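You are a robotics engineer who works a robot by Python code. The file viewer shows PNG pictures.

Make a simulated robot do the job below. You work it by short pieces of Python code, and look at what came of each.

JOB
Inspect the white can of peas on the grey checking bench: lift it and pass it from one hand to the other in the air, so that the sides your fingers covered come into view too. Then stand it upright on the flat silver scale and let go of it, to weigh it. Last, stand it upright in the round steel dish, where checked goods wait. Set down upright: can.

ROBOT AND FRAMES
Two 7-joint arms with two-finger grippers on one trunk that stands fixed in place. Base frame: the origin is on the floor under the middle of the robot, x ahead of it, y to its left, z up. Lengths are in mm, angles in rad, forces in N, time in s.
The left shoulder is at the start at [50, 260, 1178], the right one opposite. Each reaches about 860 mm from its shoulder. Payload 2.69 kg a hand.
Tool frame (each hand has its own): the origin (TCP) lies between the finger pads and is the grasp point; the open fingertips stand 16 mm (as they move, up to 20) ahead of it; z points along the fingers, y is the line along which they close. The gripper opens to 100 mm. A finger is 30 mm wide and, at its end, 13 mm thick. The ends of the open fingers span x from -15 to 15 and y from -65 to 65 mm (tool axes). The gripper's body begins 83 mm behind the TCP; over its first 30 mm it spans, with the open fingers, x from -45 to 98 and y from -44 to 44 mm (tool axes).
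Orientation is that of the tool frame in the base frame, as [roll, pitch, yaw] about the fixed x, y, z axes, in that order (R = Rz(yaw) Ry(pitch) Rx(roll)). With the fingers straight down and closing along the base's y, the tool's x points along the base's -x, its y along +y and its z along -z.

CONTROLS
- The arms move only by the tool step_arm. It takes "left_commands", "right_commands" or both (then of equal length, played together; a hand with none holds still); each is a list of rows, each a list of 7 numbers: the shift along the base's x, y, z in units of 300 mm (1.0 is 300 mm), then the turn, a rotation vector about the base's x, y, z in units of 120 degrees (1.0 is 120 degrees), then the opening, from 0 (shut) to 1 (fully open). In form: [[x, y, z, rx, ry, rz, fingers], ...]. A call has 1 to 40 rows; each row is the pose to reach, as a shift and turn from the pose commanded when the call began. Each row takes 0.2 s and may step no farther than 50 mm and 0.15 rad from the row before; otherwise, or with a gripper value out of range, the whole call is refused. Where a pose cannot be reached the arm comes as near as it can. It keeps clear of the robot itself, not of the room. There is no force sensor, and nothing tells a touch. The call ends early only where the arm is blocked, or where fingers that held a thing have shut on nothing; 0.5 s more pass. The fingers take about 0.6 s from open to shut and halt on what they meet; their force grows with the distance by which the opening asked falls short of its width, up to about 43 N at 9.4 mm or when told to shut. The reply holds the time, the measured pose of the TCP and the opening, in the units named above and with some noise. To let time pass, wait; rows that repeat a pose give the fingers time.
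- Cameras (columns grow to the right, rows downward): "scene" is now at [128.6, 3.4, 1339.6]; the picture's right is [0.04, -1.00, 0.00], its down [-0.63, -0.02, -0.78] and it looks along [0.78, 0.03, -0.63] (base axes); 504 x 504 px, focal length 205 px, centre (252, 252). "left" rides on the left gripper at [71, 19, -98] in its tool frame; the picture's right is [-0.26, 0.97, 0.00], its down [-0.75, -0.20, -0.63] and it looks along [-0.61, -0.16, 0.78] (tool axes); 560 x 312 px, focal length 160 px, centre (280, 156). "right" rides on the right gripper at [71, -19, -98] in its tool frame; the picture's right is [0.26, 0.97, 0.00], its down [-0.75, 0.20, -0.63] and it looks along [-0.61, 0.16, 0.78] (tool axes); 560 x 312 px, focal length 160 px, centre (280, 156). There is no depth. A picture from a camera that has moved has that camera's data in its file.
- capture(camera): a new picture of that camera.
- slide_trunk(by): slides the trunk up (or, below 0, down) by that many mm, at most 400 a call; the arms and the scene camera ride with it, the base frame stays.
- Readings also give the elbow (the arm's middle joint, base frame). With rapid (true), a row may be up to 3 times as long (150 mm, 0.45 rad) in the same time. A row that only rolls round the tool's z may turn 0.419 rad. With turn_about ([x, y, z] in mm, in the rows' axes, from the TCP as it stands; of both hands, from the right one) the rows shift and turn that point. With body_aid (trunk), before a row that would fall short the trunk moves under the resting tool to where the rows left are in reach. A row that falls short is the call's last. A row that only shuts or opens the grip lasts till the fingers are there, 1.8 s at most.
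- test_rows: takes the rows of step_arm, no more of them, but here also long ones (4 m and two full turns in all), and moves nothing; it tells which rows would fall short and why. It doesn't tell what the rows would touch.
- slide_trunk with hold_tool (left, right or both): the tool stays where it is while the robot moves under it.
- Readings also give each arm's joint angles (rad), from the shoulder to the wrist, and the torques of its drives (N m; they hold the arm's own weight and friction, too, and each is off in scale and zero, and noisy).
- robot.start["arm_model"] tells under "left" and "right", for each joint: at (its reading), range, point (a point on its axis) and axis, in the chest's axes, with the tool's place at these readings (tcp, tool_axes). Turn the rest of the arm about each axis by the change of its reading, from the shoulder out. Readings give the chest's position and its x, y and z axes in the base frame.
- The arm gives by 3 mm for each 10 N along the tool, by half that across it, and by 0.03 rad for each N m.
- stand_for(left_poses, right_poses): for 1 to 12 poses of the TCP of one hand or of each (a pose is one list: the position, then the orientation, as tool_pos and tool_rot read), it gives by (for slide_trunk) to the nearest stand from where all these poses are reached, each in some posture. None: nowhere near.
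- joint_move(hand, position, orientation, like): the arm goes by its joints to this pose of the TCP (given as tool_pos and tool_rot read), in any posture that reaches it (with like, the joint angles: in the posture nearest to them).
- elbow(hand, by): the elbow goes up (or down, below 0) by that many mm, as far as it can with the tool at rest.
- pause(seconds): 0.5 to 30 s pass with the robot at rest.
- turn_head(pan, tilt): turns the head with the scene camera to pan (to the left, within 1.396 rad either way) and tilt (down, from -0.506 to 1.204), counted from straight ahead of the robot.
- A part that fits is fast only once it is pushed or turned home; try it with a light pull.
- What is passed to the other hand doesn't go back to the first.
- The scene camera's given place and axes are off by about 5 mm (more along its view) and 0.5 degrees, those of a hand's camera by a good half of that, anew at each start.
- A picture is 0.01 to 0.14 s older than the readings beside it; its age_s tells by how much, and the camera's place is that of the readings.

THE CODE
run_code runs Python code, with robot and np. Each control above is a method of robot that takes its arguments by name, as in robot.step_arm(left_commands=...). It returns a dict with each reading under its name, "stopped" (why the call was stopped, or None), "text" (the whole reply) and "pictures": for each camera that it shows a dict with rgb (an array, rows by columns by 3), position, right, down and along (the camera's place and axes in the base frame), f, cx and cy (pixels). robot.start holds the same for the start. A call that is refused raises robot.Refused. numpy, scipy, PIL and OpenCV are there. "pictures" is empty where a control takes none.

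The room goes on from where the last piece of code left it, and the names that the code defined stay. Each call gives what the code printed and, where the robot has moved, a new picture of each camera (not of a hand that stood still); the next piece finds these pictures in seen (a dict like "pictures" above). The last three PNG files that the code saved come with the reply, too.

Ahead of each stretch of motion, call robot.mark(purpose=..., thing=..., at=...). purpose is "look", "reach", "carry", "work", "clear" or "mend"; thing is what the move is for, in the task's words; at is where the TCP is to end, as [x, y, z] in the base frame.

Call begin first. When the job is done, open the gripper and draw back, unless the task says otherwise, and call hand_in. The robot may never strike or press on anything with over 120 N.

Request:
begin()

```text
The code runs in /workdir/runs/start0.
t: 0.0
left_tool_pos: [447.5, 216.1, 1224.6]
left_tool_rot: [3.14, 0.0, -3.141]
left_grip_width: 99.9
left_joint angles: [2.157, 0.712, -1.597, 1.642, -1.087, 1.883, -2.138]
left_joint torques: [14.37, -2.88, 7.22, -3.03, -0.1, -0.01, -0.08]
left_elbow: [269.7, 460.6, 1321.3]
right_tool_pos: [345.6, -146.3, 1135.3]
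right_tool_rot: [-3.14, -0.001, 3.14]
right_grip_width: 100.2
right_joint angles: [1.703, 0.644, -1.161, 2.105, -1.211, 1.927, -1.593]
right_joint torques: [12.57, 0.96, 6.19, -1.97, -0.08, -0.18, -0.09]
right_elbow: [319.3, -444.3, 1220.0]
trunk travel left (down, up): [-236.0, 87.0]
chest position: [0.1, 1.3, 1177.8]
chest axes: [[1.0, -0.0004, 0.0], [0.0004, 1.0, 0.0], [0.0, 0.0, 1.0]]
head pan, tilt: [0.038, 0.675]
at 0 s; pictures: scene, right, left
```

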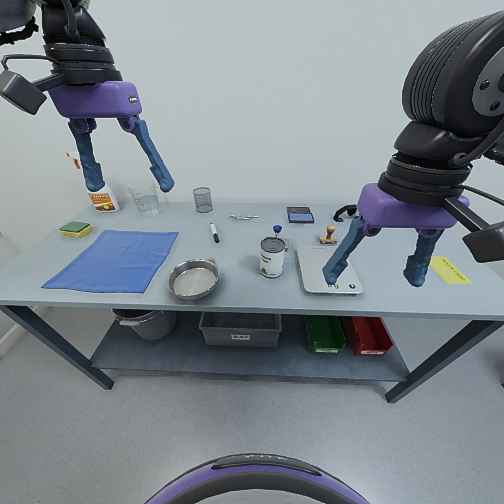

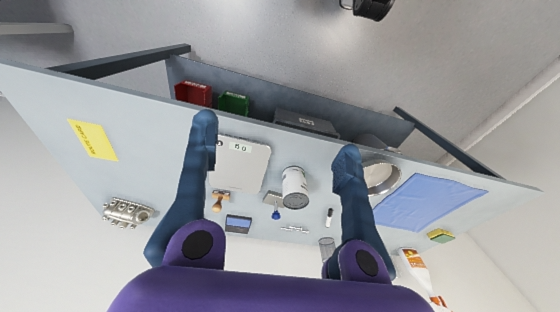

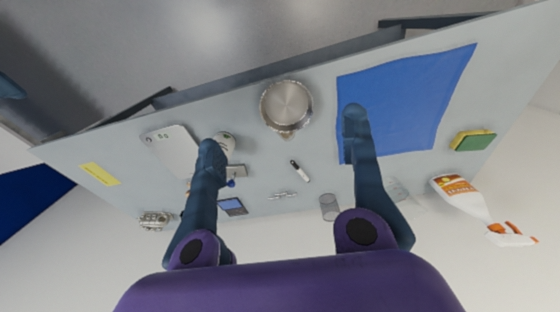

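```python
import numpy as np, cv2
from PIL import Image
S=robot.start
print(S.keys())
for k,p in S['pictures'].items():
    print(k,{a:(b if a!='rgb' else b.shape) for a,b in p.items()})
print(S['arm_model'])
def crop(p,box,s,name):
    im=Image.fromarray(p['rgb']).crop(box)
    im=im.resize((im.width*s,im.height*s),Image.BICUBIC); im.save(name)
P=S['pictures']
crop(P['scene'],(150,190,390,320),5,'a.png')
crop(P['right'],(190,110,420,250),5,'b.png')
crop(P['left'],(120,60,350,220),5,'c.png')
```

```text
dict_keys(['stopped', 'text', 't', 'left_tool_pos', 'left_tool_rot', 'left_grip_width', 'left_joint angles', 'left_joint torques', 'left_elbow', 'right_tool_pos', 'right_tool_rot', 'right_grip_width', 'right_joint angles', 'right_joint torques', 'right_elbow', 'trunk travel left (down, up)', 'chest position', 'chest axes', 'head pan, tilt', 'pictures', 'arm_model'])
scene {'position': array([ 128.6,    3.4, 1339.6]), 'right': array([ 0.0384, -0.9993,  0.    ]), 'down': array([-0.6254, -0.024 , -0.7799]), 'along': array([ 0.7794,  0.0299, -0.6259]), 'f': 205.3, 'cx': 252.0, 'cy': 252.0, 'age_s': 0.045, 'rgb': (504, 504, 3)}
right {'position': array([ 276.1, -165.4, 1233.7]), 'right': array([-2.573e-01,  9.663e-01,  8.000e-04]), 'down': array([0.7521, 0.1998, 0.6281]), 'along': array([ 0.6068,  0.1622, -0.7781]), 'f': 160.3, 'cx': 280.0, 'cy': 156.0, 'age_s': 0.034, 'rgb': (312, 560, 3)}
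left {'position': array([ 375.5,  235.8, 1322.9]), 'right': array([2.570e-01, 9.664e-01, 9.000e-04]), 'down': array([ 0.7494, -0.1999,  0.6312]), 'along': array([ 0.6102, -0.1616, -0.7756]), 'f': 160.3, 'cx': 280.0, 'cy': 156.0, 'age_s': 0.039, 'rgb': (312, 560, 3)}
{'left': {'at': [2.15635, 0.71244, -1.59733, 1.6427, -1.08821, 1.88321, -2.13838], 'range': [[-1.15192, 2.96706], [-0.40143, 2.56563], [-2.56563, 2.56563], [0.03491, 2.51327], [-2.86234, 2.86234], [-2.00713, 2.00713], [-3.00197, 3.00197]], 'point': [[50.0, 191.4, 0.0], [50.0, 260.0, 0.0], [112.4, 324.7, 41.4], [269.3, 460.6, 144.8], [335.2, 390.4, 185.2], [446.7, 216.0, 252.3], [446.7, 216.0, 197.3]], 'axis': [[0.0, -1.0, 0.0], [-0.5527, 0.0, 0.8334], [-0.6307, -0.6537, -0.4183], [0.5381, 0.02, -0.8426], [-0.5124, 0.8015, -0.3082], [0.8425, 0.5386, 0.0001], [-0.0005, 0.0007, 1.0]], 'slides': [False, False, False, False, False, False, False], 'tcp': [446.8, 215.9, 47.3], 'tool_axes': [[-1.0, -0.0012, -0.0005], [-0.0012, 1.0, -0.0007], [0.0005, -0.0007, -1.0]]}, 'right': {'at': [1.70379, 0.64455, -1.16134, 2.10417, -1.21178, 1.92667, -1.59349], 'range': [[-1.15192, 2.96706], [-0.40143, 2.56563], [-2.56563, 2.56563], [0.03491, 2.51327], [-2.86234, 2.86234], [-2.00713, 2.00713], [-3.00197, 3.00197]], 'point': [[50.0, -191.4, 0.0], [50.0, -260.0, 0.0], [128.4, -319.5, 10.5], [321.3, -443.6, 44.3], [342.3, -350.6, 86.7], [347.1, -146.7, 162.6], [347.1, -146.7, 107.6]], 'axis': [[0.0, -1.0, 0.0], [0.1327, 0.0, -0.9912], [0.7923, -0.6009, 0.106], [-0.3588, -0.3182, 0.8775], [0.0222, 0.9369, 0.3488], [-0.9997, 0.0236, 0.0003], [-0.0003, 0.0005, -1.0]], 'slides': [False, False, False, False, False, False, False], 'tcp': [347.0, -146.6, -42.4], 'tool_axes': [[-1.0, 0.0009, 0.0003], [0.0009, 1.0, 0.0005], [-0.0003, 0.0005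, -1.0]]}}
at 0 s; pictures: a.png, b.png, c.png
```

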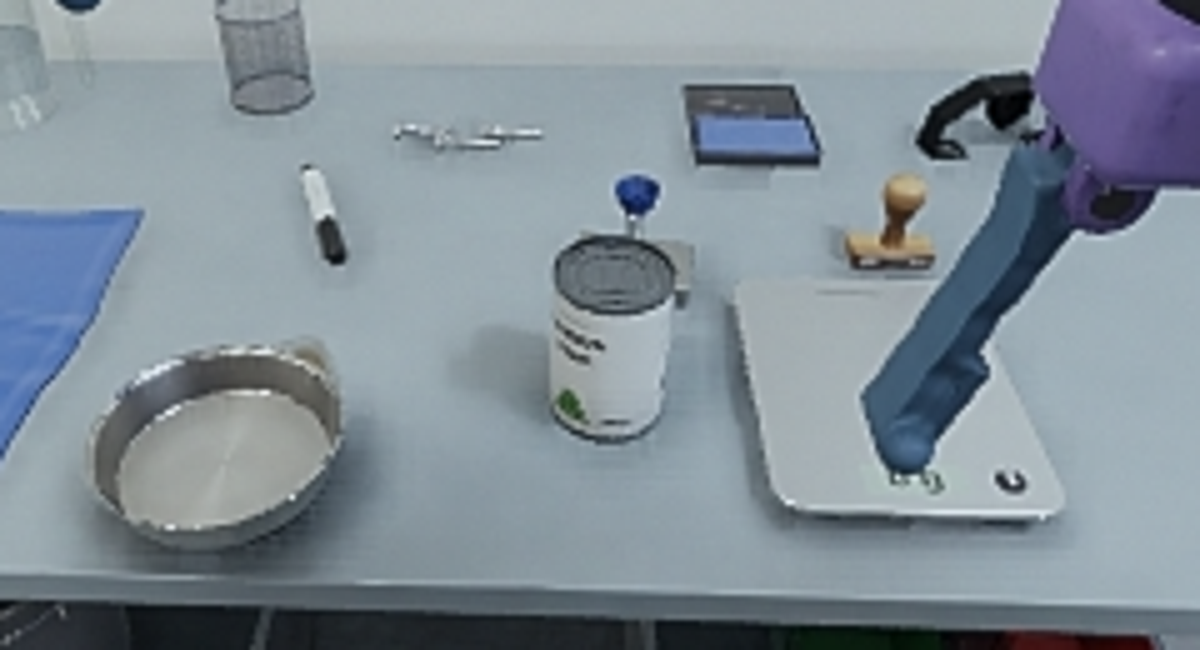

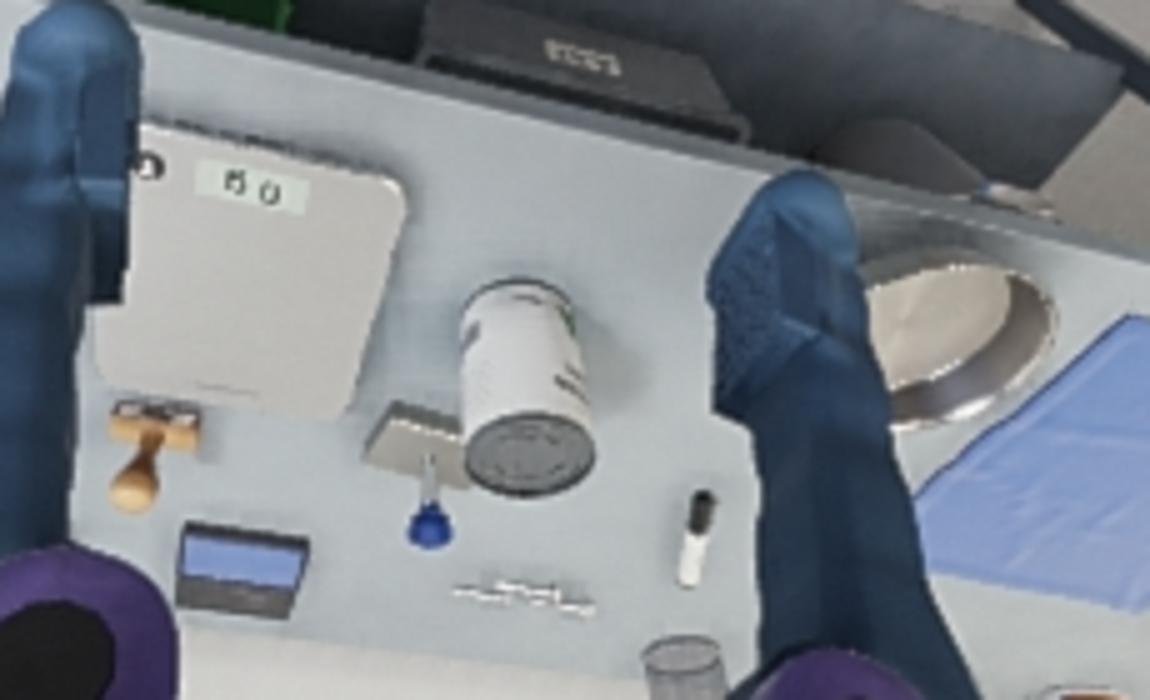

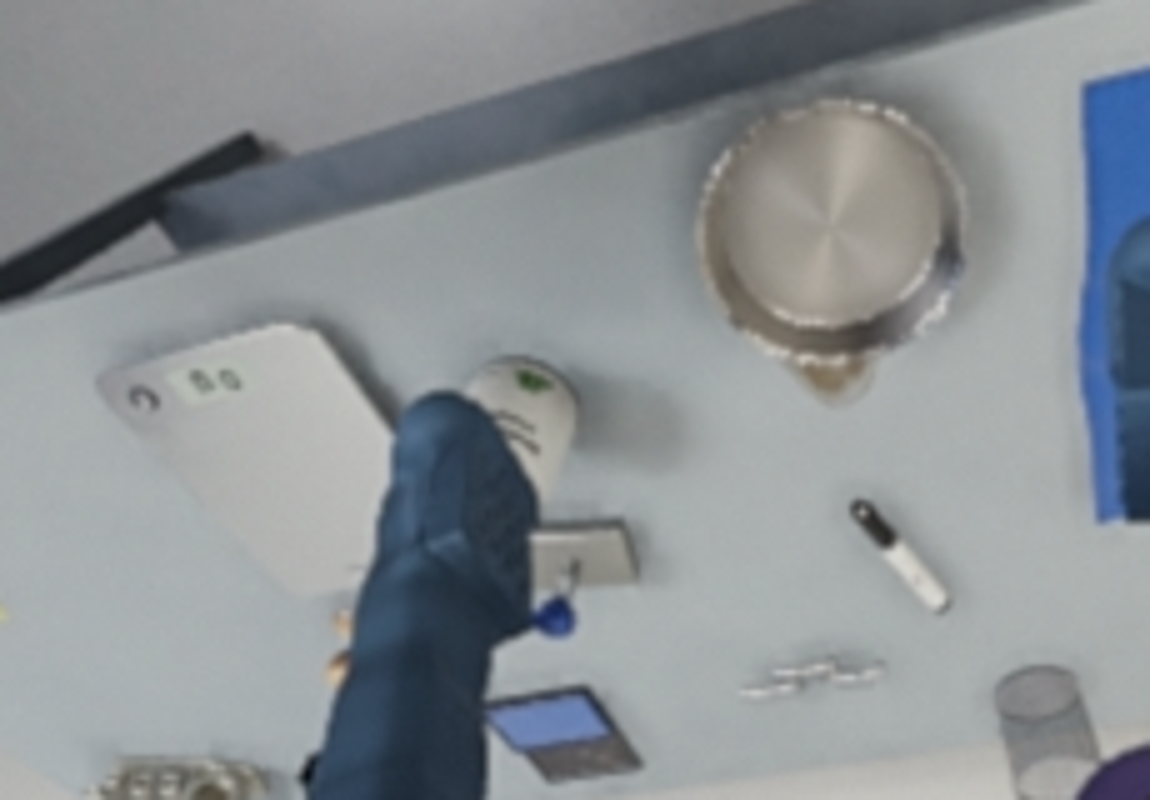

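```python
def ray(p,u,v):
    d=p['along']+p['right']*(u-p['cx'])/p['f']+p['down']*(v-p['cy'])/p['f']
    return np.array(p['position'],float),d/np.linalg.norm(d)
def tri(obs):
    A=np.zeros((3,3));b=np.zeros(3)
    for p,u,v in obs:
        o,d=ray(p,u,v);M=np.eye(3)-np.outer(d,d);A+=M;b+=M@o
    X=np.linalg.solve(A,b)
    res=[np.linalg.norm(np.cross(X-ray(p,u,v)[0],ray(p,u,v)[1])) for p,u,v in obs]
    return X.round(1),np.round(res,1)
def onz(p,u,v,z):
    o,d=ray(p,u,v);return (o+d*(z-o[2])/d[2])
def proj(p,X):
    d=np.array(X,float)-p['position']
    return np.stack([p['cx']+p['f']*(d@p['right'])/(d@p['along']),p['cy']+p['f']*(d@p['down'])/(d@p['along'])],-1)
s=lambda u,v:(P['scene'],150+u/5,190+v/5)
r=lambda u,v:(P['right'],190+u/5,110+v/5)
l=lambda u,v:(P['left'],120+u/5,60+v/5)
print('marker b',tri([s(338,260),r(705,494),l(858,507)]))
print('marker w',tri([s(308,168),r(688,585),l(943,606)]))
print('knob',tri([s(637,193),r(430,527),l(555,617)]))
print('button',tri([s(1011,482),r(148,165),l(145,400)]))
print('g',tri([s(932,482),r(235,184),l(202,382)]))
print('cantop',tri([s(615,274),r(530,454)]))
print('dish bottom',tri([s(227,462),l(832,230)]))
print('stamp knob',tri([s(905,192),r(132,490)]))
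print('pad corner',tri([s(695,163),r(310,536),l(590,686)]))
```

```text
marker b (array([769.6, 171.3, 869.4]), array([9.3, 4.5, 5.2]))
marker w (array([893.7, 216.7, 875. ]), array([8.2, 2.8, 6.5]))
knob (array([760. , -54.8, 938.3]), array([10.1,  4.4,  6.3]))
button (array([ 549.1, -265.1,  879. ]), array([11.2,  6.7,  5.5]))
g (array([ 547.3, -218.4,  880. ]), array([11.1,  6.7,  6.3]))
cantop (array([596.6, -38.2, 990.7]), array([0.8, 0.8]))
dish bottom (array([564.9, 203.1, 856.3]), array([5., 5.]))
stamp knob (array([ 723.4, -238.7,  967.6]), array([3.2, 3.2]))
pad corner (array([ 933.1, -122.1,  860.6]), array([11.3,  6.2,  5.3]))
at 0 s; pictures: none, as the robot has not moved
```

```python
print('marker b',tri([r(705,494),l(858,507)]))
print('marker w',tri([r(688,585),l(943,606)]))
print('knob',tri([r(430,527),l(555,617)]))
print('button',tri([r(148,165),l(145,400)]))
print('g',tri([r(235,184),l(202,382)]))
print('0',tri([r(270,193),l(231,380)]))
print('pad corner',tri([r(310,536),l(590,686)]))
ims=[]
for c in ['scene','right','left']:
    fr=[robot.capture(camera=c)['pictures'][c] for i in range(6)]
    print(c,[f['position'] for f in fr])
    m=dict(fr[0]); m['rgb']=np.mean([f['rgb'] for f in fr],0).round().astype(np.uint8)
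    for k in ['position','right','down','along']: m[k]=np.mean([f[k] for f in fr],0)
    ims.append(m)
A=dict(zip(['scene','right','left'],ims))
crop(A['scene'],(245,215,375,305),9,'a.png')
crop(A['scene'],(0,0,504,504),2,'b.png')
crop(A['right'],(255,150,335,230),12,'c.png')
```

```text
marker b (array([769.3, 176.5, 869. ]), array([0.2, 0.2]))
marker w (array([893.9, 221.2, 873.3]), array([2.7, 2.7]))
knob (array([759.3, -49.8, 936.5]), array([1.6, 1.6]))
button (array([ 548.8, -257.8,  879.5]), array([1.5, 1.5]))
g (array([ 547.3, -211.4,  880.6]), array([2.6, 2.6]))
0 (array([ 550.7, -192.9,  879. ]), array([1.8, 1.8]))
pad corner (array([ 931.9, -116.9,  858.1]), array([0.5, 0.5]))
scene [array([ 128.6,    3.4, 1339.6]), array([ 128.6,    3.4, 1339.6]), array([ 128.6,    3.4, 1339.6]), array([ 128.6,    3.4, 1339.6]), array([ 128.6,    3.4, 1339.6]), array([ 128.6,    3.4, 1339.6])]
right [array([ 276.1, -165.4, 1233.7]), array([ 276.1, -165.4, 1233.7]), array([ 276.1, -165.4, 1233.7]), array([ 276.1, -165.4, 1233.7]), array([ 276.1, -165.4, 1233.7]), array([ 276.1, -165.4, 1233.7])]
left [array([ 375.5,  235.8, 1322.9]), array([ 375.5,  235.8, 1322.9]), array([ 375.5,  235.8, 1322.9]), array([ 375.5,  235.8, 1322.9]), array([ 375.5,  235.8, 1322.9]), array([ 375.5,  235.8, 1322.9])]
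at 0 s; pictures: a.png, b.png, c.png
```

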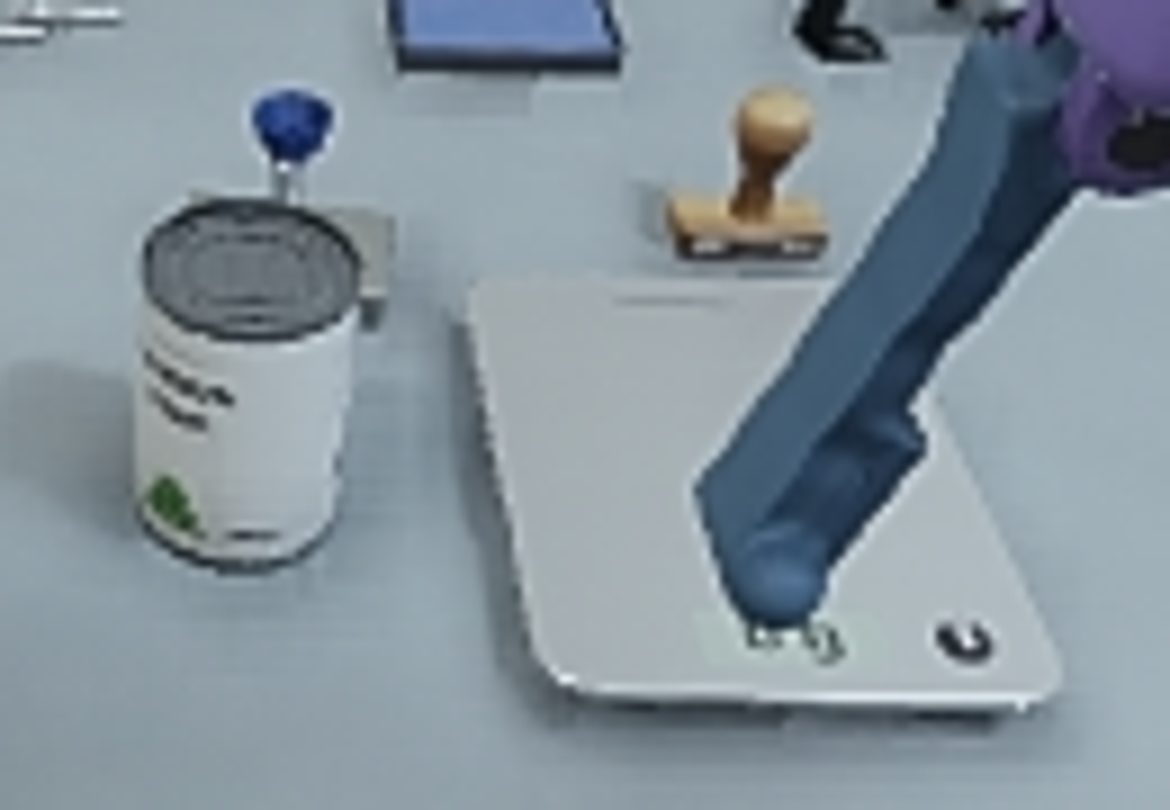

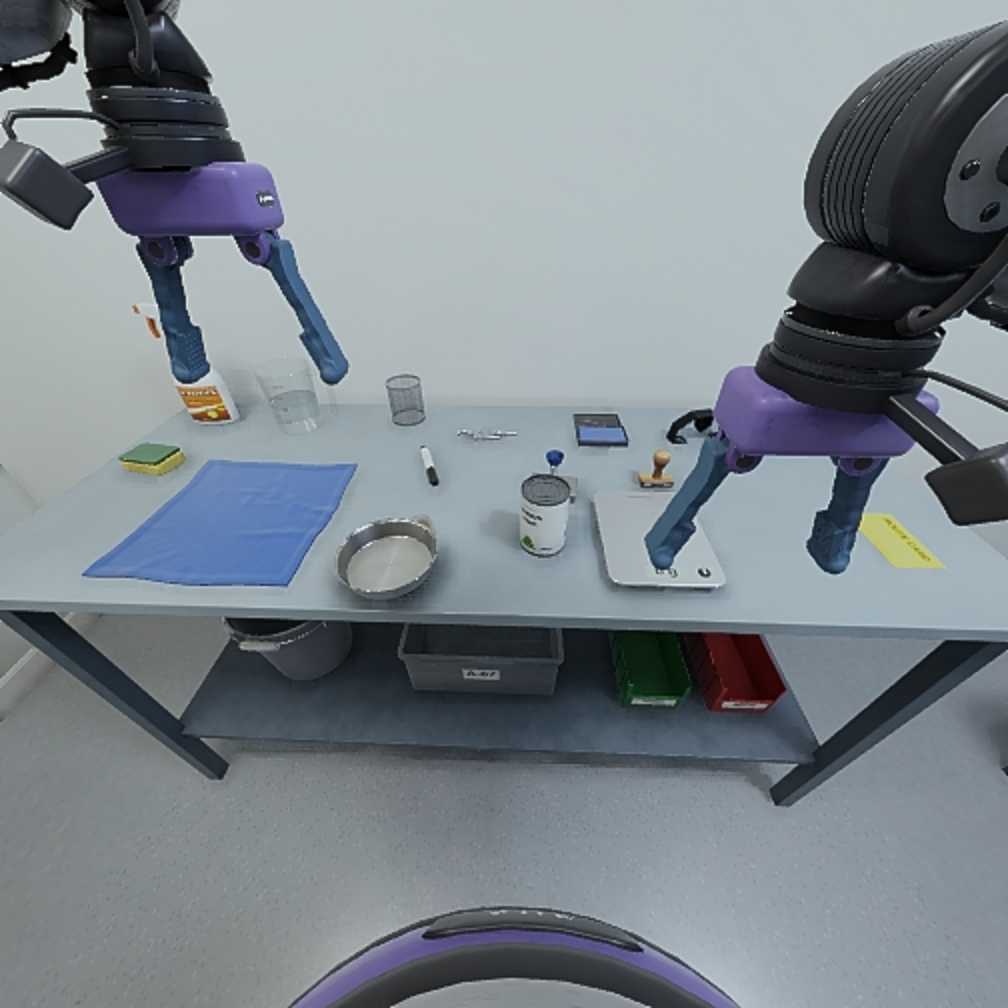

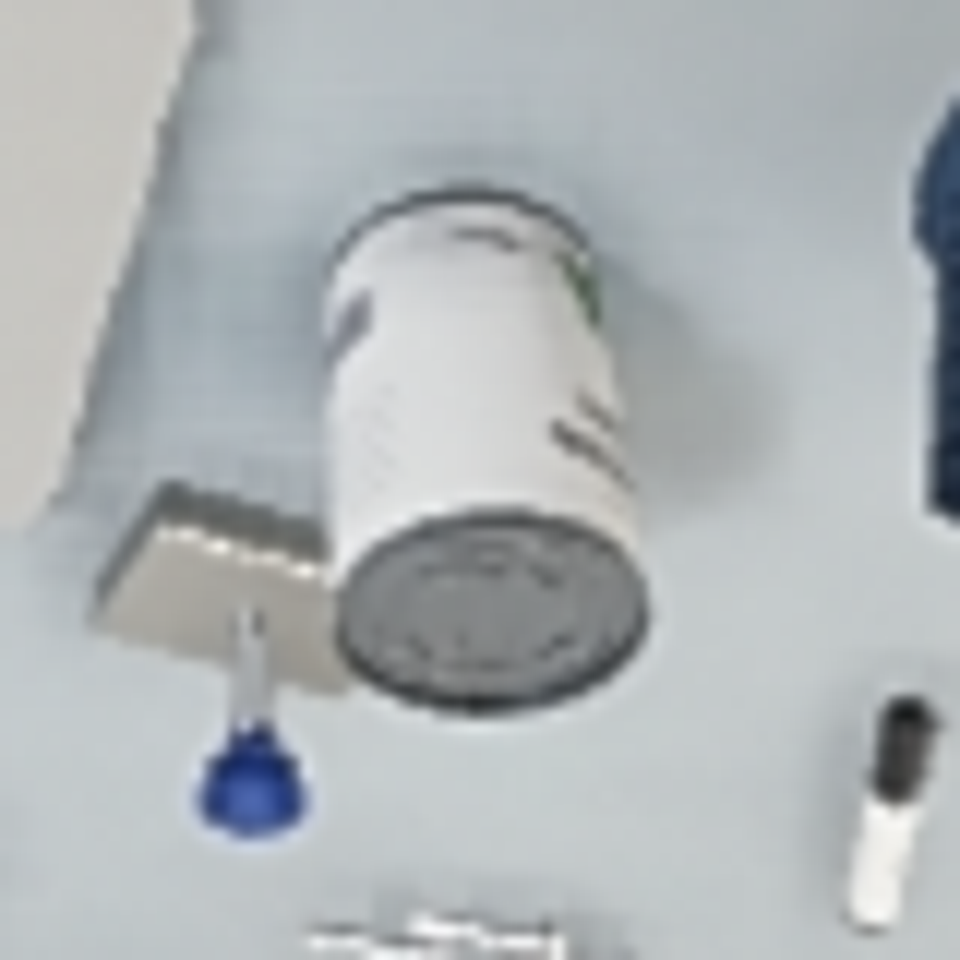

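```python
from scipy.optimize import least_squares
from scipy.spatial.transform import Rotation as Rot
s9=lambda u,v:('scene',245+u/9,215+v/9)
r12=lambda u,v:('right',255+u/12,150+v/12)
s5=lambda u,v:('scene',150+u/5,190+v/5)
r5=lambda u,v:('right',190+u/5,110+v/5)
l5=lambda u,v:('left',120+u/5,60+v/5)
pts={'mb':[s5(338,259),r5(705,496),l5(860,509)],
'mw':[s5(308,170),r5(688,583),l5(942,604)],
'knob':[s9(292,123),r12(252,793),l5(555,617)],
'button':[s9(964,640),r5(148,165),l5(145,400)],
'g':[s9(824,643),r5(235,184),l5(202,382)],
'0':[s9(764,635),r5(270,193),l5(231,380)],
'pad':[s5(695,165),r5(310,536),l5(590,686)],
'pad2':[s5(820,165),r5(187,520)],
'stamp':[s9(773,122),r5(132,490)],
'dishc':[s5(227,462),l5(832,230)],
'cant':[s9(252,268),r12(492,612)],
}
def corr(p,x):
    q=dict(p);R=Rot.from_rotvec(x[3:6]).as_matrix()
    q['position']=p['position']+x[:3]
    for k in['right','down','along']:q[k]=R@p[k]
    return q
top=[s9(143,268),s9(361,270),s9(250,199),s9(255,340),r12(336,620),r12(650,605),r12(490,510),r12(485,714)]
bot=[s9(240,572),s9(170,552),s9(310,550),r12(470,188),r12(370,220),r12(570,228),l5(515,356),l5(560,370)]
rim=[s5(87,462),s5(344,420),s5(245,346),s5(185,531),s5(125,382),s5(300,492),l5(700,230),l5(967,230),l5(835,99),l5(830,364),l5(740,137),l5(927,322)]
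dbot=[s5(120,470),s5(240,390),s5(160,410),s5(310,410),l5(830,324),l5(942,230),l5(760,300),l5(905,298)]
names=list(pts)
def unpack(x):
    C={c:corr(A[c],x[6*i:6*i+6]) for i,c in enumerate(['scene','right','left'])}
    return C,x[18:18+3*len(names)].reshape(-1,3),x[18+3*len(names):]
def circ(C,obs,cx,cy,z,r):
    th=np.linspace(0,2*np.pi,1440);X=np.stack([cx+r*np.cos(th),cy+r*np.sin(th),z+0*th],1)
    out=[]
    for c,u,v in obs:
        Q=proj(C[c],X);d=np.linalg.norm(Q-[u,v],axis=1);i=d[:-1].argmin()
        t=Q[i+1]-Q[i];t/=np.linalg.norm(t);e=np.array([u,v])-Q[i]
        out.append(t[0]*e[1]-t[1]*e[0])
    return out
def res(x):
    C,X,y=unpack(x);o=[]
    for i,(a,b) in enumerate([(4,.007),(2.5,.004),(2.5,.004)]):
        o+=list(x[6*i:6*i+3]/a)+list(x[6*i+3:6*i+6]/b)
    for n,Xi in zip(names,X):
        for c,u,v in pts[n]: o+=list((proj(C[c],Xi)-[u,v])/.5)
    o+=list(np.array(circ(C,top,y[0],y[1],y[2],y[4]))/.4)+list(np.array(circ(C,bot,y[0],y[1],y[3],y[4]))/.4)
    o+=list(np.array(circ(C,rim,y[5],y[6],y[7],y[8]))/.6)+list(np.array(circ(C,dbot,y[5],y[6],y[9],y[10]))/.6)
    o+=list((X[names.index('dishc')]-[y[5],y[6],y[9]])/1)
    o+=[(X[names.index('pad')][2]-y[3])/3,(X[names.index('mb')][2]-8-y[3])/3,(y[9]-3-y[3])/2]
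    return np.array(o)
x0=np.r_[np.zeros(18),np.concatenate([tri([(A[c],u,v) for c,u,v in pts[n]])[0] for n in names]),620,-35,970,860,37,560,205,900,80,863,70]
sol=least_squares(res,x0,x_scale=np.r_[np.tile([1,1,1,.002,.002,.002],3),np.ones(len(x0)-18)])
C,X,y=unpack(sol.x)
np.set_printoptions(suppress=True,precision=3,linewidth=150)
print(sol.cost,len(sol.fun));print(sol.x[:18].reshape(3,6));print(dict(zip(names,X.round(1))));print(y)
cov=np.linalg.inv(sol.jac.T@sol.jac);print(np.sqrt(np.diag(cov))[-11:])
print(sol.fun.round(1))
zs=X[names.index('g')][2]
for o in [s9(468,283),s9(545,692),s9(1068,700),s9(830,280),r5(410,175),r5(345,422),r5(92,385),l5(305,318),l5(92,378),l5(295,598)]:
    print(o[0],onz(C[o[0]],o[1],o[2],zs))
for u,v in [(0,600),(500,612),(1000,628)]: print('edge',onz(C['scene'],u/2,v/2,y[3]))
```

```text
24.138137320838794 118
[[ 5.346  6.744 -4.607  0.005  0.005  0.007]
 [-3.281 -1.915  0.105 -0.003 -0.001  0.001]
 [ 1.193 -0.719  1.695 -0.002  0.001 -0.   ]]
{'mb': array([771.1, 175.5, 867.6]), 'mw': array([892.6, 220.3, 871. ]), 'knob': array([759.9, -51.1, 937.5]), 'button': array([ 549.2, -261.6,  878.8]), 'g': array([ 547.6, -215.6,  878.8]), '0': array([ 551. , -197.1,  877.5]), 'pad': array([ 930.6, -117.8,  859.6]), 'pad2': array([ 921.6, -223.3,  865.3]), 'stamp': array([ 800.7, -254.2,  916.5]), 'dishc': array([556.8, 205.8, 866.6]), 'cant': array([623.5, -28.4, 967.3])}
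[625.03  -27.967 967.17  861.149  36.805 556.207 206.003 895.252  75.318 866.386  64.737]
[4.235 2.194 3.998 5.037 0.629 3.495 2.705 4.849 0.973 5.084 1.325]
[ 1.3  1.7 -1.2  0.7  0.7  1.  -1.3 -0.8  0.  -0.8 -0.1  0.3  0.5 -0.3  0.7 -0.5  0.2 -0.1 -0.5 -1.1 -0.6  0.5 -0.4 -1.3  0.7 -0.3  0.5 -0.4  0.3
  0.1  0.2 -0.   0.3 -0.4  0.   0.5  0.1  0.3  0.   0.3  0.  -0.1 -0.4 -0.6 -0.  -0.9 -0.1  0.4 -0.7 -0.3 -0.5 -0.3 -0.2 -0.1  0.7  0.2  0.3  1.3
  0.1 -0.9 -0.1  1.  -0.2  0.9 -0.   0.2 -0.   0.2 -0.2 -0.1 -0.1 -1.  -0.   0.1 -0.   0.1 -1.  -0.4  0.9  1.1 -0.8 -0.5  1.1  1.4  0.5  0.1  0.2
 -0.  -0.4 -1.  -0.2  1.  -0.7 -0.2  0.2  0.3  1.5 -0.1 -0.6 -0.9  0.7  0.2  0.7 -0.8 -0.6  0.   1.9 -0.4 -0.5  0.  -0.2  0.2  0.6 -0.2  0.2 -0.5
 -0.5  1.1]
scene [ 734.939 -124.788  878.844]
scene [ 522.405 -122.537  878.844]
scene [ 525.892 -285.816  878.844]
scene [ 742.631 -271.382  878.844]
right [ 518.475 -124.827  878.844]
right [ 737.149 -120.65   878.844]
right [ 742.612 -292.779  878.844]
left [ 524.358 -120.582  878.844]
left [ 526.21  -282.057  878.844]
left [ 741.211 -288.778  878.844]
edge [471.575 750.721 861.149]
edge [480.757  33.598 861.149]
edge [ 482.901 -630.513  861.149]
at 0 s; pictures: none, as the robot has not moved
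```

```python
def cropg(p,box,s,name,g=0.6):
    a=(255*(p['rgb']/255.)**g).astype(np.uint8)
    im=Image.fromarray(a).crop(box)
    im=im.resize((im.width*s,im.height*s),Image.BICUBIC); im.save(name)
cropg(A['scene'],(310,160,504,300),6,'a.png')
cropg(A['scene'],(0,50,190,200),6,'b.png')
cropg(A['right'],(120,95,420,312),4,'c.png')
```

```text
at 0 s; pictures: a.png, b.png, c.png
```

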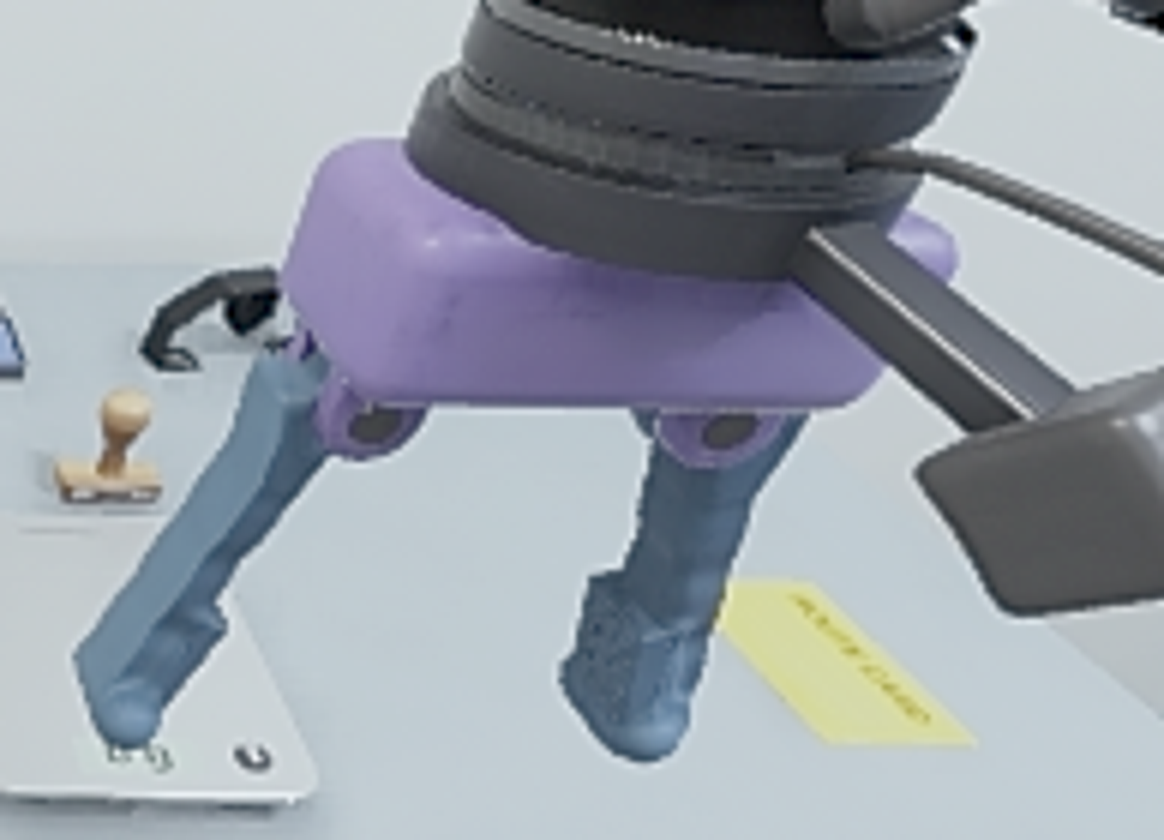

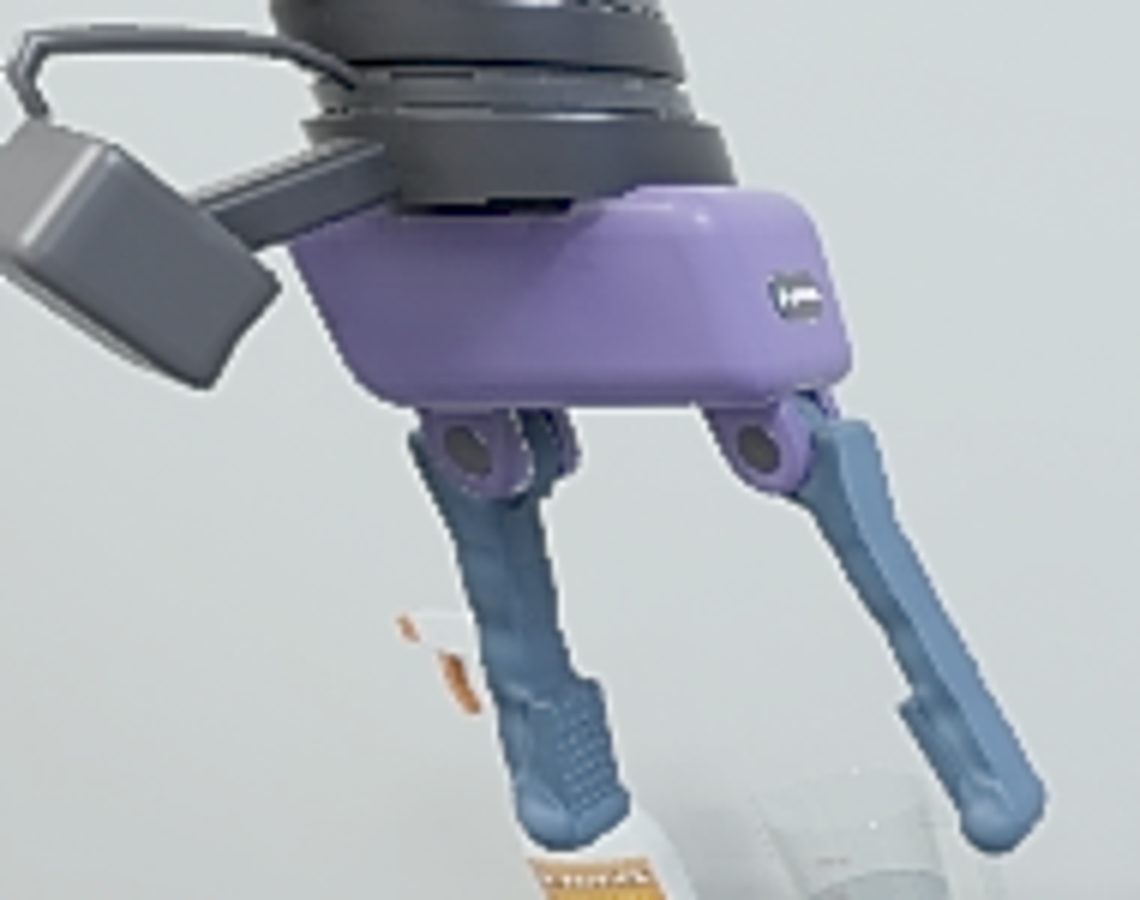

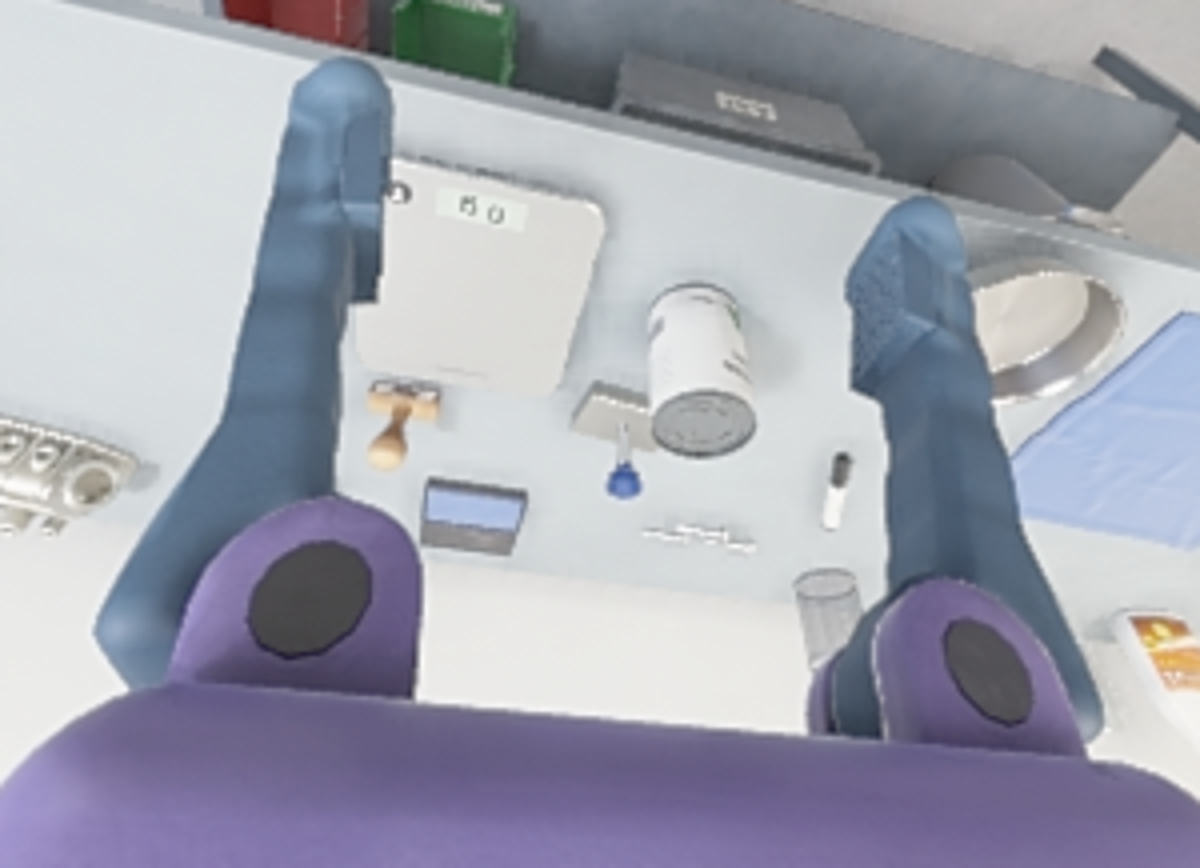

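```python
def Rm(rpy): return Rot.from_euler('xyz',rpy).as_matrix()
def intool(X,h,st=S): return Rm(st[h+'_tool_rot']).T@(np.array(X)-st[h+'_tool_pos'])
def ontx(p,u,v,h,xv,st=S):
    o,d=ray(p,u,v);R=Rm(st[h+'_tool_rot']);o=R.T@(o-st[h+'_tool_pos']);d=R.T@d
    return (o+d*(xv-o[0])/d[0]).round(1)
sa=lambda u,v:(C['scene'],310+u/6,160+v/6)
sb=lambda u,v:(C['scene'],u/6,50+v/6)
rc=lambda u,v:(C['right'],120+u/4,95+v/4)
for n,o in {'piv+':[sa(375,427),rc(988,670)],'piv-':[sa(731,430),rc(310,598)],'padbase+':[sa(226,625),rc(900,308)],'padbase-':[sa(640,640),rc(382,205)],'tip+':[sa(125,715),rc(925,235)],'tip-':[sa(650,725),rc(342,105)]}.items():
    X_,e=tri(o);print(n,intool(X_,'right').round(1),e)
for n,(u,v,xv) in {'pb+ near':(900,308,9),'pb+ far':(853,390,-9),'pt+ near':(897,230,9),'pt+ far':(848,290,-9),'pb- near':(382,205,9),'pb- far':(378,300,-9),'pt- near':(385,108,9)}.items():
    print(n,ontx(*rc(u,v),'right',xv))
for n,(u,v,xv) in {'piv':(467,450,12),'piv2':(757,450,12),'pb':(900,710,9),'pt':(965,815,9),'tip':(1000,853,5),'out':(1045,795,-8),'body':(740,405,22),'body2':(385,400,22),'bodytop':(700,200,22),'bodyfar':(852,360,-22),'cam':(210,388,65),'cam2':(0,265,90),'cam3':(110,145,95),'flange':(735,185,0),'fl2':(305,125,0)}.items():
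    print(n,ontx(*sb(u,v),'left',xv))
for u,v in [(806,200),(830,120),(900,60),(790,290),(756,365),(943,345)]:
    o,d=ray(C['scene'],u/2,v/2);W=np.array(S['right_tool_pos'])+[0,0,205]
    print(np.linalg.norm(np.cross(W-o,d)),ontx(C['scene'],u/2,v/2,'right',0))
```

```text
piv+ [ 12.5  31.  -74.2] [1.6 1.6]
piv- [ 13.2 -32.4 -75. ] [1.2 1.2]
padbase+ [  9.2  42.2 -19.3] [0.1 0.1]
padbase- [  8.9 -44.6 -18.8] [0.9 0.9]
tip+ [ 9.1 57.6  8.1] [1.2 1.2]
tip- [  8.  -60.    7.9] [1. 1.]
pb+ near [  9.   42.3 -19.3]
pb+ far [ -9.   41.4 -23.3]
pt+ near [ 9.  50.2  5.4]
pt+ far [-9.  48.3  5.5]
pb- near [  9.  -44.1 -20.3]
pb- far [ -9.  -43.8 -22.6]
pt- near [  9.  -51.9   6.9]
piv [ 12.   35.2 -71.6]
piv2 [ 12.  -29.4 -71.8]
pb [  9.  -41.8 -16.9]
pt [  9.  -50.5   9.3]
tip [  5.  -55.   21.1]
out [ -8.  -65.3  10.1]
body [ 22.  -34.8 -80.9]
body2 [ 22.   39.7 -81.7]
bodytop [  22.   -40.3 -113.2]
bodyfar [-22.  -39.  -85.2]
cam [ 65.   34.4 -87.7]
cam2 [  90.    32.4 -105.5]
cam3 [  95.     0.2 -118.8]
flange [   0.   -36.  -115.7]
fl2 [   0.    47.3 -125.2]
41.73449642501321 [   0.    43.4 -190.2]
41.78444558682328 [   0.    45.3 -213.9]
35.90313373912279 [   0.    29.1 -228.9]
59.209605540363455 [   0.    35.8 -157.2]
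90.48386780212648 [  -0.    38.2 -122.8]
70.9316149092124 [   0.   -46.1 -133.5]
at 0 s; pictures: none, as the robot has not moved
```

```python
from scipy.spatial import cKDTree
from scipy.spatial.transform import Slerp
def ori(yaw,tilt,up=True):
    a,t=np.radians([yaw,tilt])
    z=np.array([np.cos(a)*np.cos(t),np.sin(a)*np.cos(t),-np.sin(t)])
    x=np.array([np.cos(a)*np.sin(t),np.sin(a)*np.sin(t),np.cos(t)])*(1 if up else -1)
    return np.stack([x,np.cross(z,x),z],1)
def box(a,b,st=3):
    g=[np.linspace(i,j,max(2,int(abs(j-i)/st)+1)) for i,j in zip(a,b)]
    return np.stack(np.meshgrid(*g),-1).reshape(-1,3)
def cloud(h,w):
    out=[]
    f=[]
    for z in np.arange(-78,17,2.):
        yi=np.interp(z,[-78,-60,-23,-21,6,16],[26,33,45,42,50,54]);yo=np.interp(z,[-78,-60,8,16],[44,47,65,64]);xw=np.interp(z,[-78,-20,0,10,16],[10,12,15,15,10])
        f.append(box((-xw,yi,z),(xw,yo,z)))
    f=np.vstack(f);an=(100-w)/2/77
    f=(f-[0,32,-74])@Rot.from_rotvec([an,0,0]).as_matrix().T+[0,32,-74]
    out+=[f,f*[1,-1,1],box((-13,23,-83),(13,41,-65)),box((-13,-41,-83),(13,-23,-65)),box((-25,-44,-115),(25,44,-82),4)]
    c=box((-50,-50,-255),(50,50,-112),5);out.append(c[np.hypot(c[:,0],c[:,1])<=np.where(c[:,2]<-160,55,46)])
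    sg=1 if h=='left' else -1
    ax=np.array([[-.26*sg,.97,0],[-.75,-.2*sg,-.63],[-.61,-.16*sg,.78]])
    out.append(box((-22,-22,-25),(22,22,2))@ax+[71,19*sg,-98])
    return np.vstack(out)
for tl,hl,tr,hr in [(20,38,45,82),(15,38,45,82),(20,38,35,82),(15,38,35,82),(20,38,30,82)]:
  for up in (True,False):
    o=[]
    for d in (90,100,110,120,130,140,160,180):
        m=[]
        for wl,wr in [(74,100),(100,74)]:
            L=cloud('left',wl)@ori(-d/2,tl).T+[0,0,hl];R_=cloud('right',wr)@ori(d/2,tr,up).T+[0,0,hr]
            m.append(round(cKDTree(L).query(R_)[0].min()))
        o.append((d,m))
    print(tl,hl,tr,hr,up,o)
```

```text
20 38 45 82 True [(90, [4, 6]), (100, [1, 10]), (110, [1, 11]), (120, [0, 7]), (130, [1, 3]), (140, [1, 1]), (160, [5, 2]), (180, [11, 6])]
20 38 45 82 False [(90, [4, 6]), (100, [1, 10]), (110, [1, 11]), (120, [0, 7]), (130, [1, 3]), (140, [1, 1]), (160, [5, 2]), (180, [11, 6])]
15 38 45 82 True [(90, [8, 13]), (100, [4, 13]), (110, [0, 13]), (120, [1, 9]), (130, [1, 5]), (140, [3, 3]), (160, [8, 4]), (180, [12, 7])]
15 38 45 82 False [(90, [8, 13]), (100, [4, 13]), (110, [0, 13]), (120, [1, 9]), (130, [1, 5]), (140, [3, 3]), (160, [8, 4]), (180, [12, 7])]
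20 38 35 82 True [(90, [4, 9]), (100, [1, 11]), (110, [1, 11]), (120, [1, 7]), (130, [0, 4]), (140, [1, 2]), (160, [5, 2]), (180, [12, 7])]
20 38 35 82 False [(90, [4, 9]), (100, [1, 11]), (110, [1, 11]), (120, [1, 7]), (130, [0, 4]), (140, [1, 2]), (160, [5, 2]), (180, [12, 7])]
15 38 35 82 True [(90, [8, 13]), (100, [4, 14]), (110, [1, 13]), (120, [0, 10]), (130, [1, 7]), (140, [3, 4]), (160, [8, 5]), (180, [12, 8])]
15 38 35 82 False [(90, [8, 13]), (100, [4, 14]), (110, [1, 13]), (120, [0, 10]), (130, [1, 7]), (140, [3, 4]), (160, [8, 5]), (180, [12, 8])]
20 38 30 82 True [(90, [4, 9]), (100, [1, 11]), (110, [1, 11]), (120, [1, 8]), (130, [1, 5]), (140, [0, 2]), (160, [5, 3]), (180, [11, 8])]
20 38 30 82 False [(90, [4, 9]), (100, [1, 11]), (110, [1, 11]), (120, [1, 8]), (130, [1, 5]), (140, [0, 2]), (160, [5, 3]), (180, [11, 8])]
at 0 s; pictures: none, as the robot has not moved
```

```python
CL={(h,w):cloud(h,w) for h in('left','right') for w in (77,100)}
for tl,hl,tr,hr in [(15,32,30,85),(15,32,45,85),(15,32,60,85),(12,34,30,85),(18,30,30,85),(15,32,20,85)]:
    o=[]
    for d in (60,70,75,80,85,90,100,120,140,160,180):
        RL,RR=ori(-d/2,tl),ori(d/2,tr)
        T=cKDTree(CL['left',77]@RL.T+[0,0,hl]);Q=CL['right',100]@RR.T+[0,0,hr]
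        m1=min(T.query(Q-RR[:,2]*k,distance_upper_bound=60)[0].min() for k in (0,10,20,35,50))
        T=cKDTree(CL['right',77]@RR.T+[0,0,hr]);Q=CL['left',100]@RL.T+[0,0,hl]
        hz=RL[:,2]*[1,1,0]
        m2=min(T.query(Q-hz*k,distance_upper_bound=60)[0].min() for k in (0,10,20,35,50))
        o.append((d,round(m1),round(m2)))
    print(tl,hl,tr,hr,o)
```

```text
15 32 30 85 [(60, 0, 0), (70, 0, 1), (75, 0, 1), (80, 1, 6), (85, 1, 11), (90, 3, 15), (100, 7, 16), (120, 6, 13), (140, 12, 11), (160, 17, 14), (180, 20, 18)]
15 32 45 85 [(60, 0, 0), (70, 0, 1), (75, 0, 2), (80, 0, 6), (85, 1, 10), (90, 0, 13), (100, 2, 15), (120, 6, 13), (140, 11, 11), (160, 16, 13), (180, 20, 16)]
15 32 60 85 [(60, 0, 1), (70, 0, 2), (75, 0, 4), (80, 0, 7), (85, 0, 10), (90, 0, 12), (100, 1, 13), (120, 6, 12), (140, 12, 10), (160, 17, 13), (180, 20, 16)]
12 34 30 85 [(60, 0, 0), (70, 0, 2), (75, 1, 6), (80, 1, 11), (85, 2, 15), (90, 5, 16), (100, 10, 18), (120, 8, 14), (140, 13, 12), (160, 17, 14), (180, 19, 16)]
18 30 30 85 [(60, 0, 0), (70, 0, 0), (75, 0, 2), (80, 1, 4), (85, 1, 8), (90, 2, 12), (100, 5, 15), (120, 5, 11), (140, 11, 11), (160, 17, 14), (180, 22, 19)]
15 32 20 85 [(60, 0, 1), (70, 1, 4), (75, 3, 10), (80, 5, 12), (85, 6, 13), (90, 8, 14), (100, 7, 17), (120, 6, 12), (140, 12, 12), (160, 17, 15), (180, 21, 18)]
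at 0 s; pictures: none, as the robot has not moved
```

```python
CL.update({(h,w):cloud(h,w) for h in('left','right') for w in (94,)})
for tl,hl,tr,hr in [(15,33,20,85),(15,33,15,85),(15,33,10,85),(13,35,15,86),(13,35,20,86),(16,32,18,86)]:
    o=[]
    for d in (75,80,85,90,95,100,110,120,135):
        RL,RR=ori(-d/2,tl),ori(d/2,tr)
        T=cKDTree(CL['left',77]@RL.T+[0,0,hl]);Q=CL['right',94]@RR.T+[0,0,hr]
        ds=[T.query(Q-RR[:,2]*[1,1,0]*k,distance_upper_bound=60) for k in (0,10,20,35,50,70)]
        k=np.argmin([a[0].min() for a in ds]);i=ds[k][0].argmin();m1=ds[k][0][i];w=CL['left',77][ds[k][1][i]].round().astype(int).tolist()
        T=cKDTree(CL['right',77]@RR.T+[0,0,hr]);Q=CL['left',94]@RL.T+[0,0,hl]
        hz=RL[:,2]*[1,1,0]
        m2=min(T.query(Q-hz*k,distance_upper_bound=60)[0].min() for k in (0,10,20,35,50))
        o.append((d,round(m1),w,round(m2)))
    print(tl,hl,tr,hr,o)
cmd={h:[np.array(S[h+'_tool_pos'],float),Rm(S[h+'_tool_rot']),1.0] for h in('left','right')}
def row(h,p,R,g):
    p0,R0,_=cmd[h]
    return [*((np.array(p)-p0)/300),*(Rot.from_matrix(R@R0.T).as_rotvec()/np.radians(120)),float(g)]
def rows(h,L): return [[float(v) for v in row(h,*a)] for a in L]
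RL=ori(-45,15);RR=ori(45,18)
can=np.array([625,-28,861.])
H=np.array([540,-30,1000.])
gL=can+[0,0,33]
Ls=[(gL-RL[:,2]*110+[0,0,20],RL,1),(gL,RL,1),(H+[0,0,33],RL,.74),(H+[0,0,33],RL,.74),(H+[0,0,33]-RL[:,2]*100,RL,1),([400,260,1100],RL,1),([400,330,1100],ori(-10,15),1)]
r0=tuple(cmd['right'])
Rs=[r0,r0,(H+[0,0,85]-RR[:,2]*110,RR,.94),(H+[0,0,85],RR,.94),(H+[0,0,85],RR,.74),([640,-205,964],ori(20,18),.74),([556,206,951],ori(50,18),.74)]
t=robot.test_rows(left_commands=rows('left',Ls),right_commands=rows('right',Rs));print(t)
```

```text
15 33 20 85 [(75, 1, [17, 44, -82], 10), (80, 3, [25, 44, -82], 12), (85, 3, [13, 35, -71], 13), (90, 4, [13, 41, -68], 14), (95, 5, [13, 32, -65], 16), (100, 5, [13, 23, -65], 16), (110, 6, [13, 26, -65], 14), (120, 6, [13, 26, -65], 12), (135, 10, [11, 38, -55], 11)]
15 33 15 85 [(75, 1, [17, 44, -82], 12), (80, 3, [25, 44, -82], 12), (85, 4, [13, 35, -71], 13), (90, 5, [13, 41, -68], 14), (95, 5, [13, 32, -65], 16), (100, 5, [13, 23, -65], 16), (110, 6, [13, 23, -65], 14), (120, 6, [13, 26, -65], 12), (135, 10, [11, 38, -55], 12)]
15 33 10 85 [(75, 1, [25, 44, -82], 13), (80, 3, [25, 44, -82], 12), (85, 4, [13, 35, -71], 13), (90, 5, [13, 26, -68], 14), (95, 6, [13, 32, -65], 16), (100, 6, [13, 23, -65], 16), (110, 6, [13, 23, -65], 14), (120, 6, [13, 23, -65], 12), (135, 11, [11, 38, -57], 13)]
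13 35 15 86 [(75, 1, [25, 40, -82], 13), (80, 5, [25, 44, -82], 13), (85, 5, [13, 35, -71], 14), (90, 6, [13, 41, -68], 15), (95, 7, [13, 32, -65], 17), (100, 7, [13, 23, -65], 18), (110, 7, [13, 23, -65], 15), (120, 7, [13, 26, -65], 13), (135, 11, [11, 38, -55], 13)]
13 35 20 86 [(75, 1, [21, 40, -82], 11), (80, 4, [13, 29, -74], 13), (85, 5, [13, 35, -71], 14), (90, 5, [13, 41, -68], 15), (95, 6, [13, 32, -65], 17), (100, 6, [13, 23, -65], 18), (110, 7, [13, 26, -65], 15), (120, 7, [13, 26, -65], 13), (135, 11, [11, 39, -53], 12)]
16 32 18 86 [(75, 1, [25, 44, -82], 11), (80, 2, [25, 44, -82], 12), (85, 4, [13, 35, -71], 13), (90, 5, [13, 41, -68], 14), (95, 6, [13, 32, -68], 16), (100, 6, [13, 23, -65], 17), (110, 6, [13, 23, -65], 14), (120, 6, [13, 26, -65], 12), (135, 11, [11, 38, -55], 12)]
{'stopped': None, 'text': "left hand would fall short: row 7 (row 7: joint 4 at its end (1 is at the shoulder); short by 55.0 mm and 0.559 rad; the last pose is in reach with the trunk moved by -200.0 mm; with body_aid the robot looks for a place from which the rows are in reach)\nright hand would fall short: row 7 (row 7: the arm would meet the robot's body; short by 184.0 mm and 0.244 rad; another posture of the arm reaches the last pose; with body_aid the robot looks for a place from which the rows are in reach)", 'left hand would fall short': 'row 7 (row 7: joint 4 at its end (1 is at the shoulder); short by 55.0 mm and 0.559 rad; the last pose is in reach with the trunk moved by -200.0 mm; with body_aid the robot looks for a place from which the rows are in reach)', 'right hand would fall short': "row 7 (row 7: the arm would meet the robot's body; short by 184.0 mm and 0.244 rad; another posture of the arm reaches the last pose; with body_aid the robot looks for a place from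 which the rows are in reach)", 'pictures': {}}
at 0 s; pictures: scene
```

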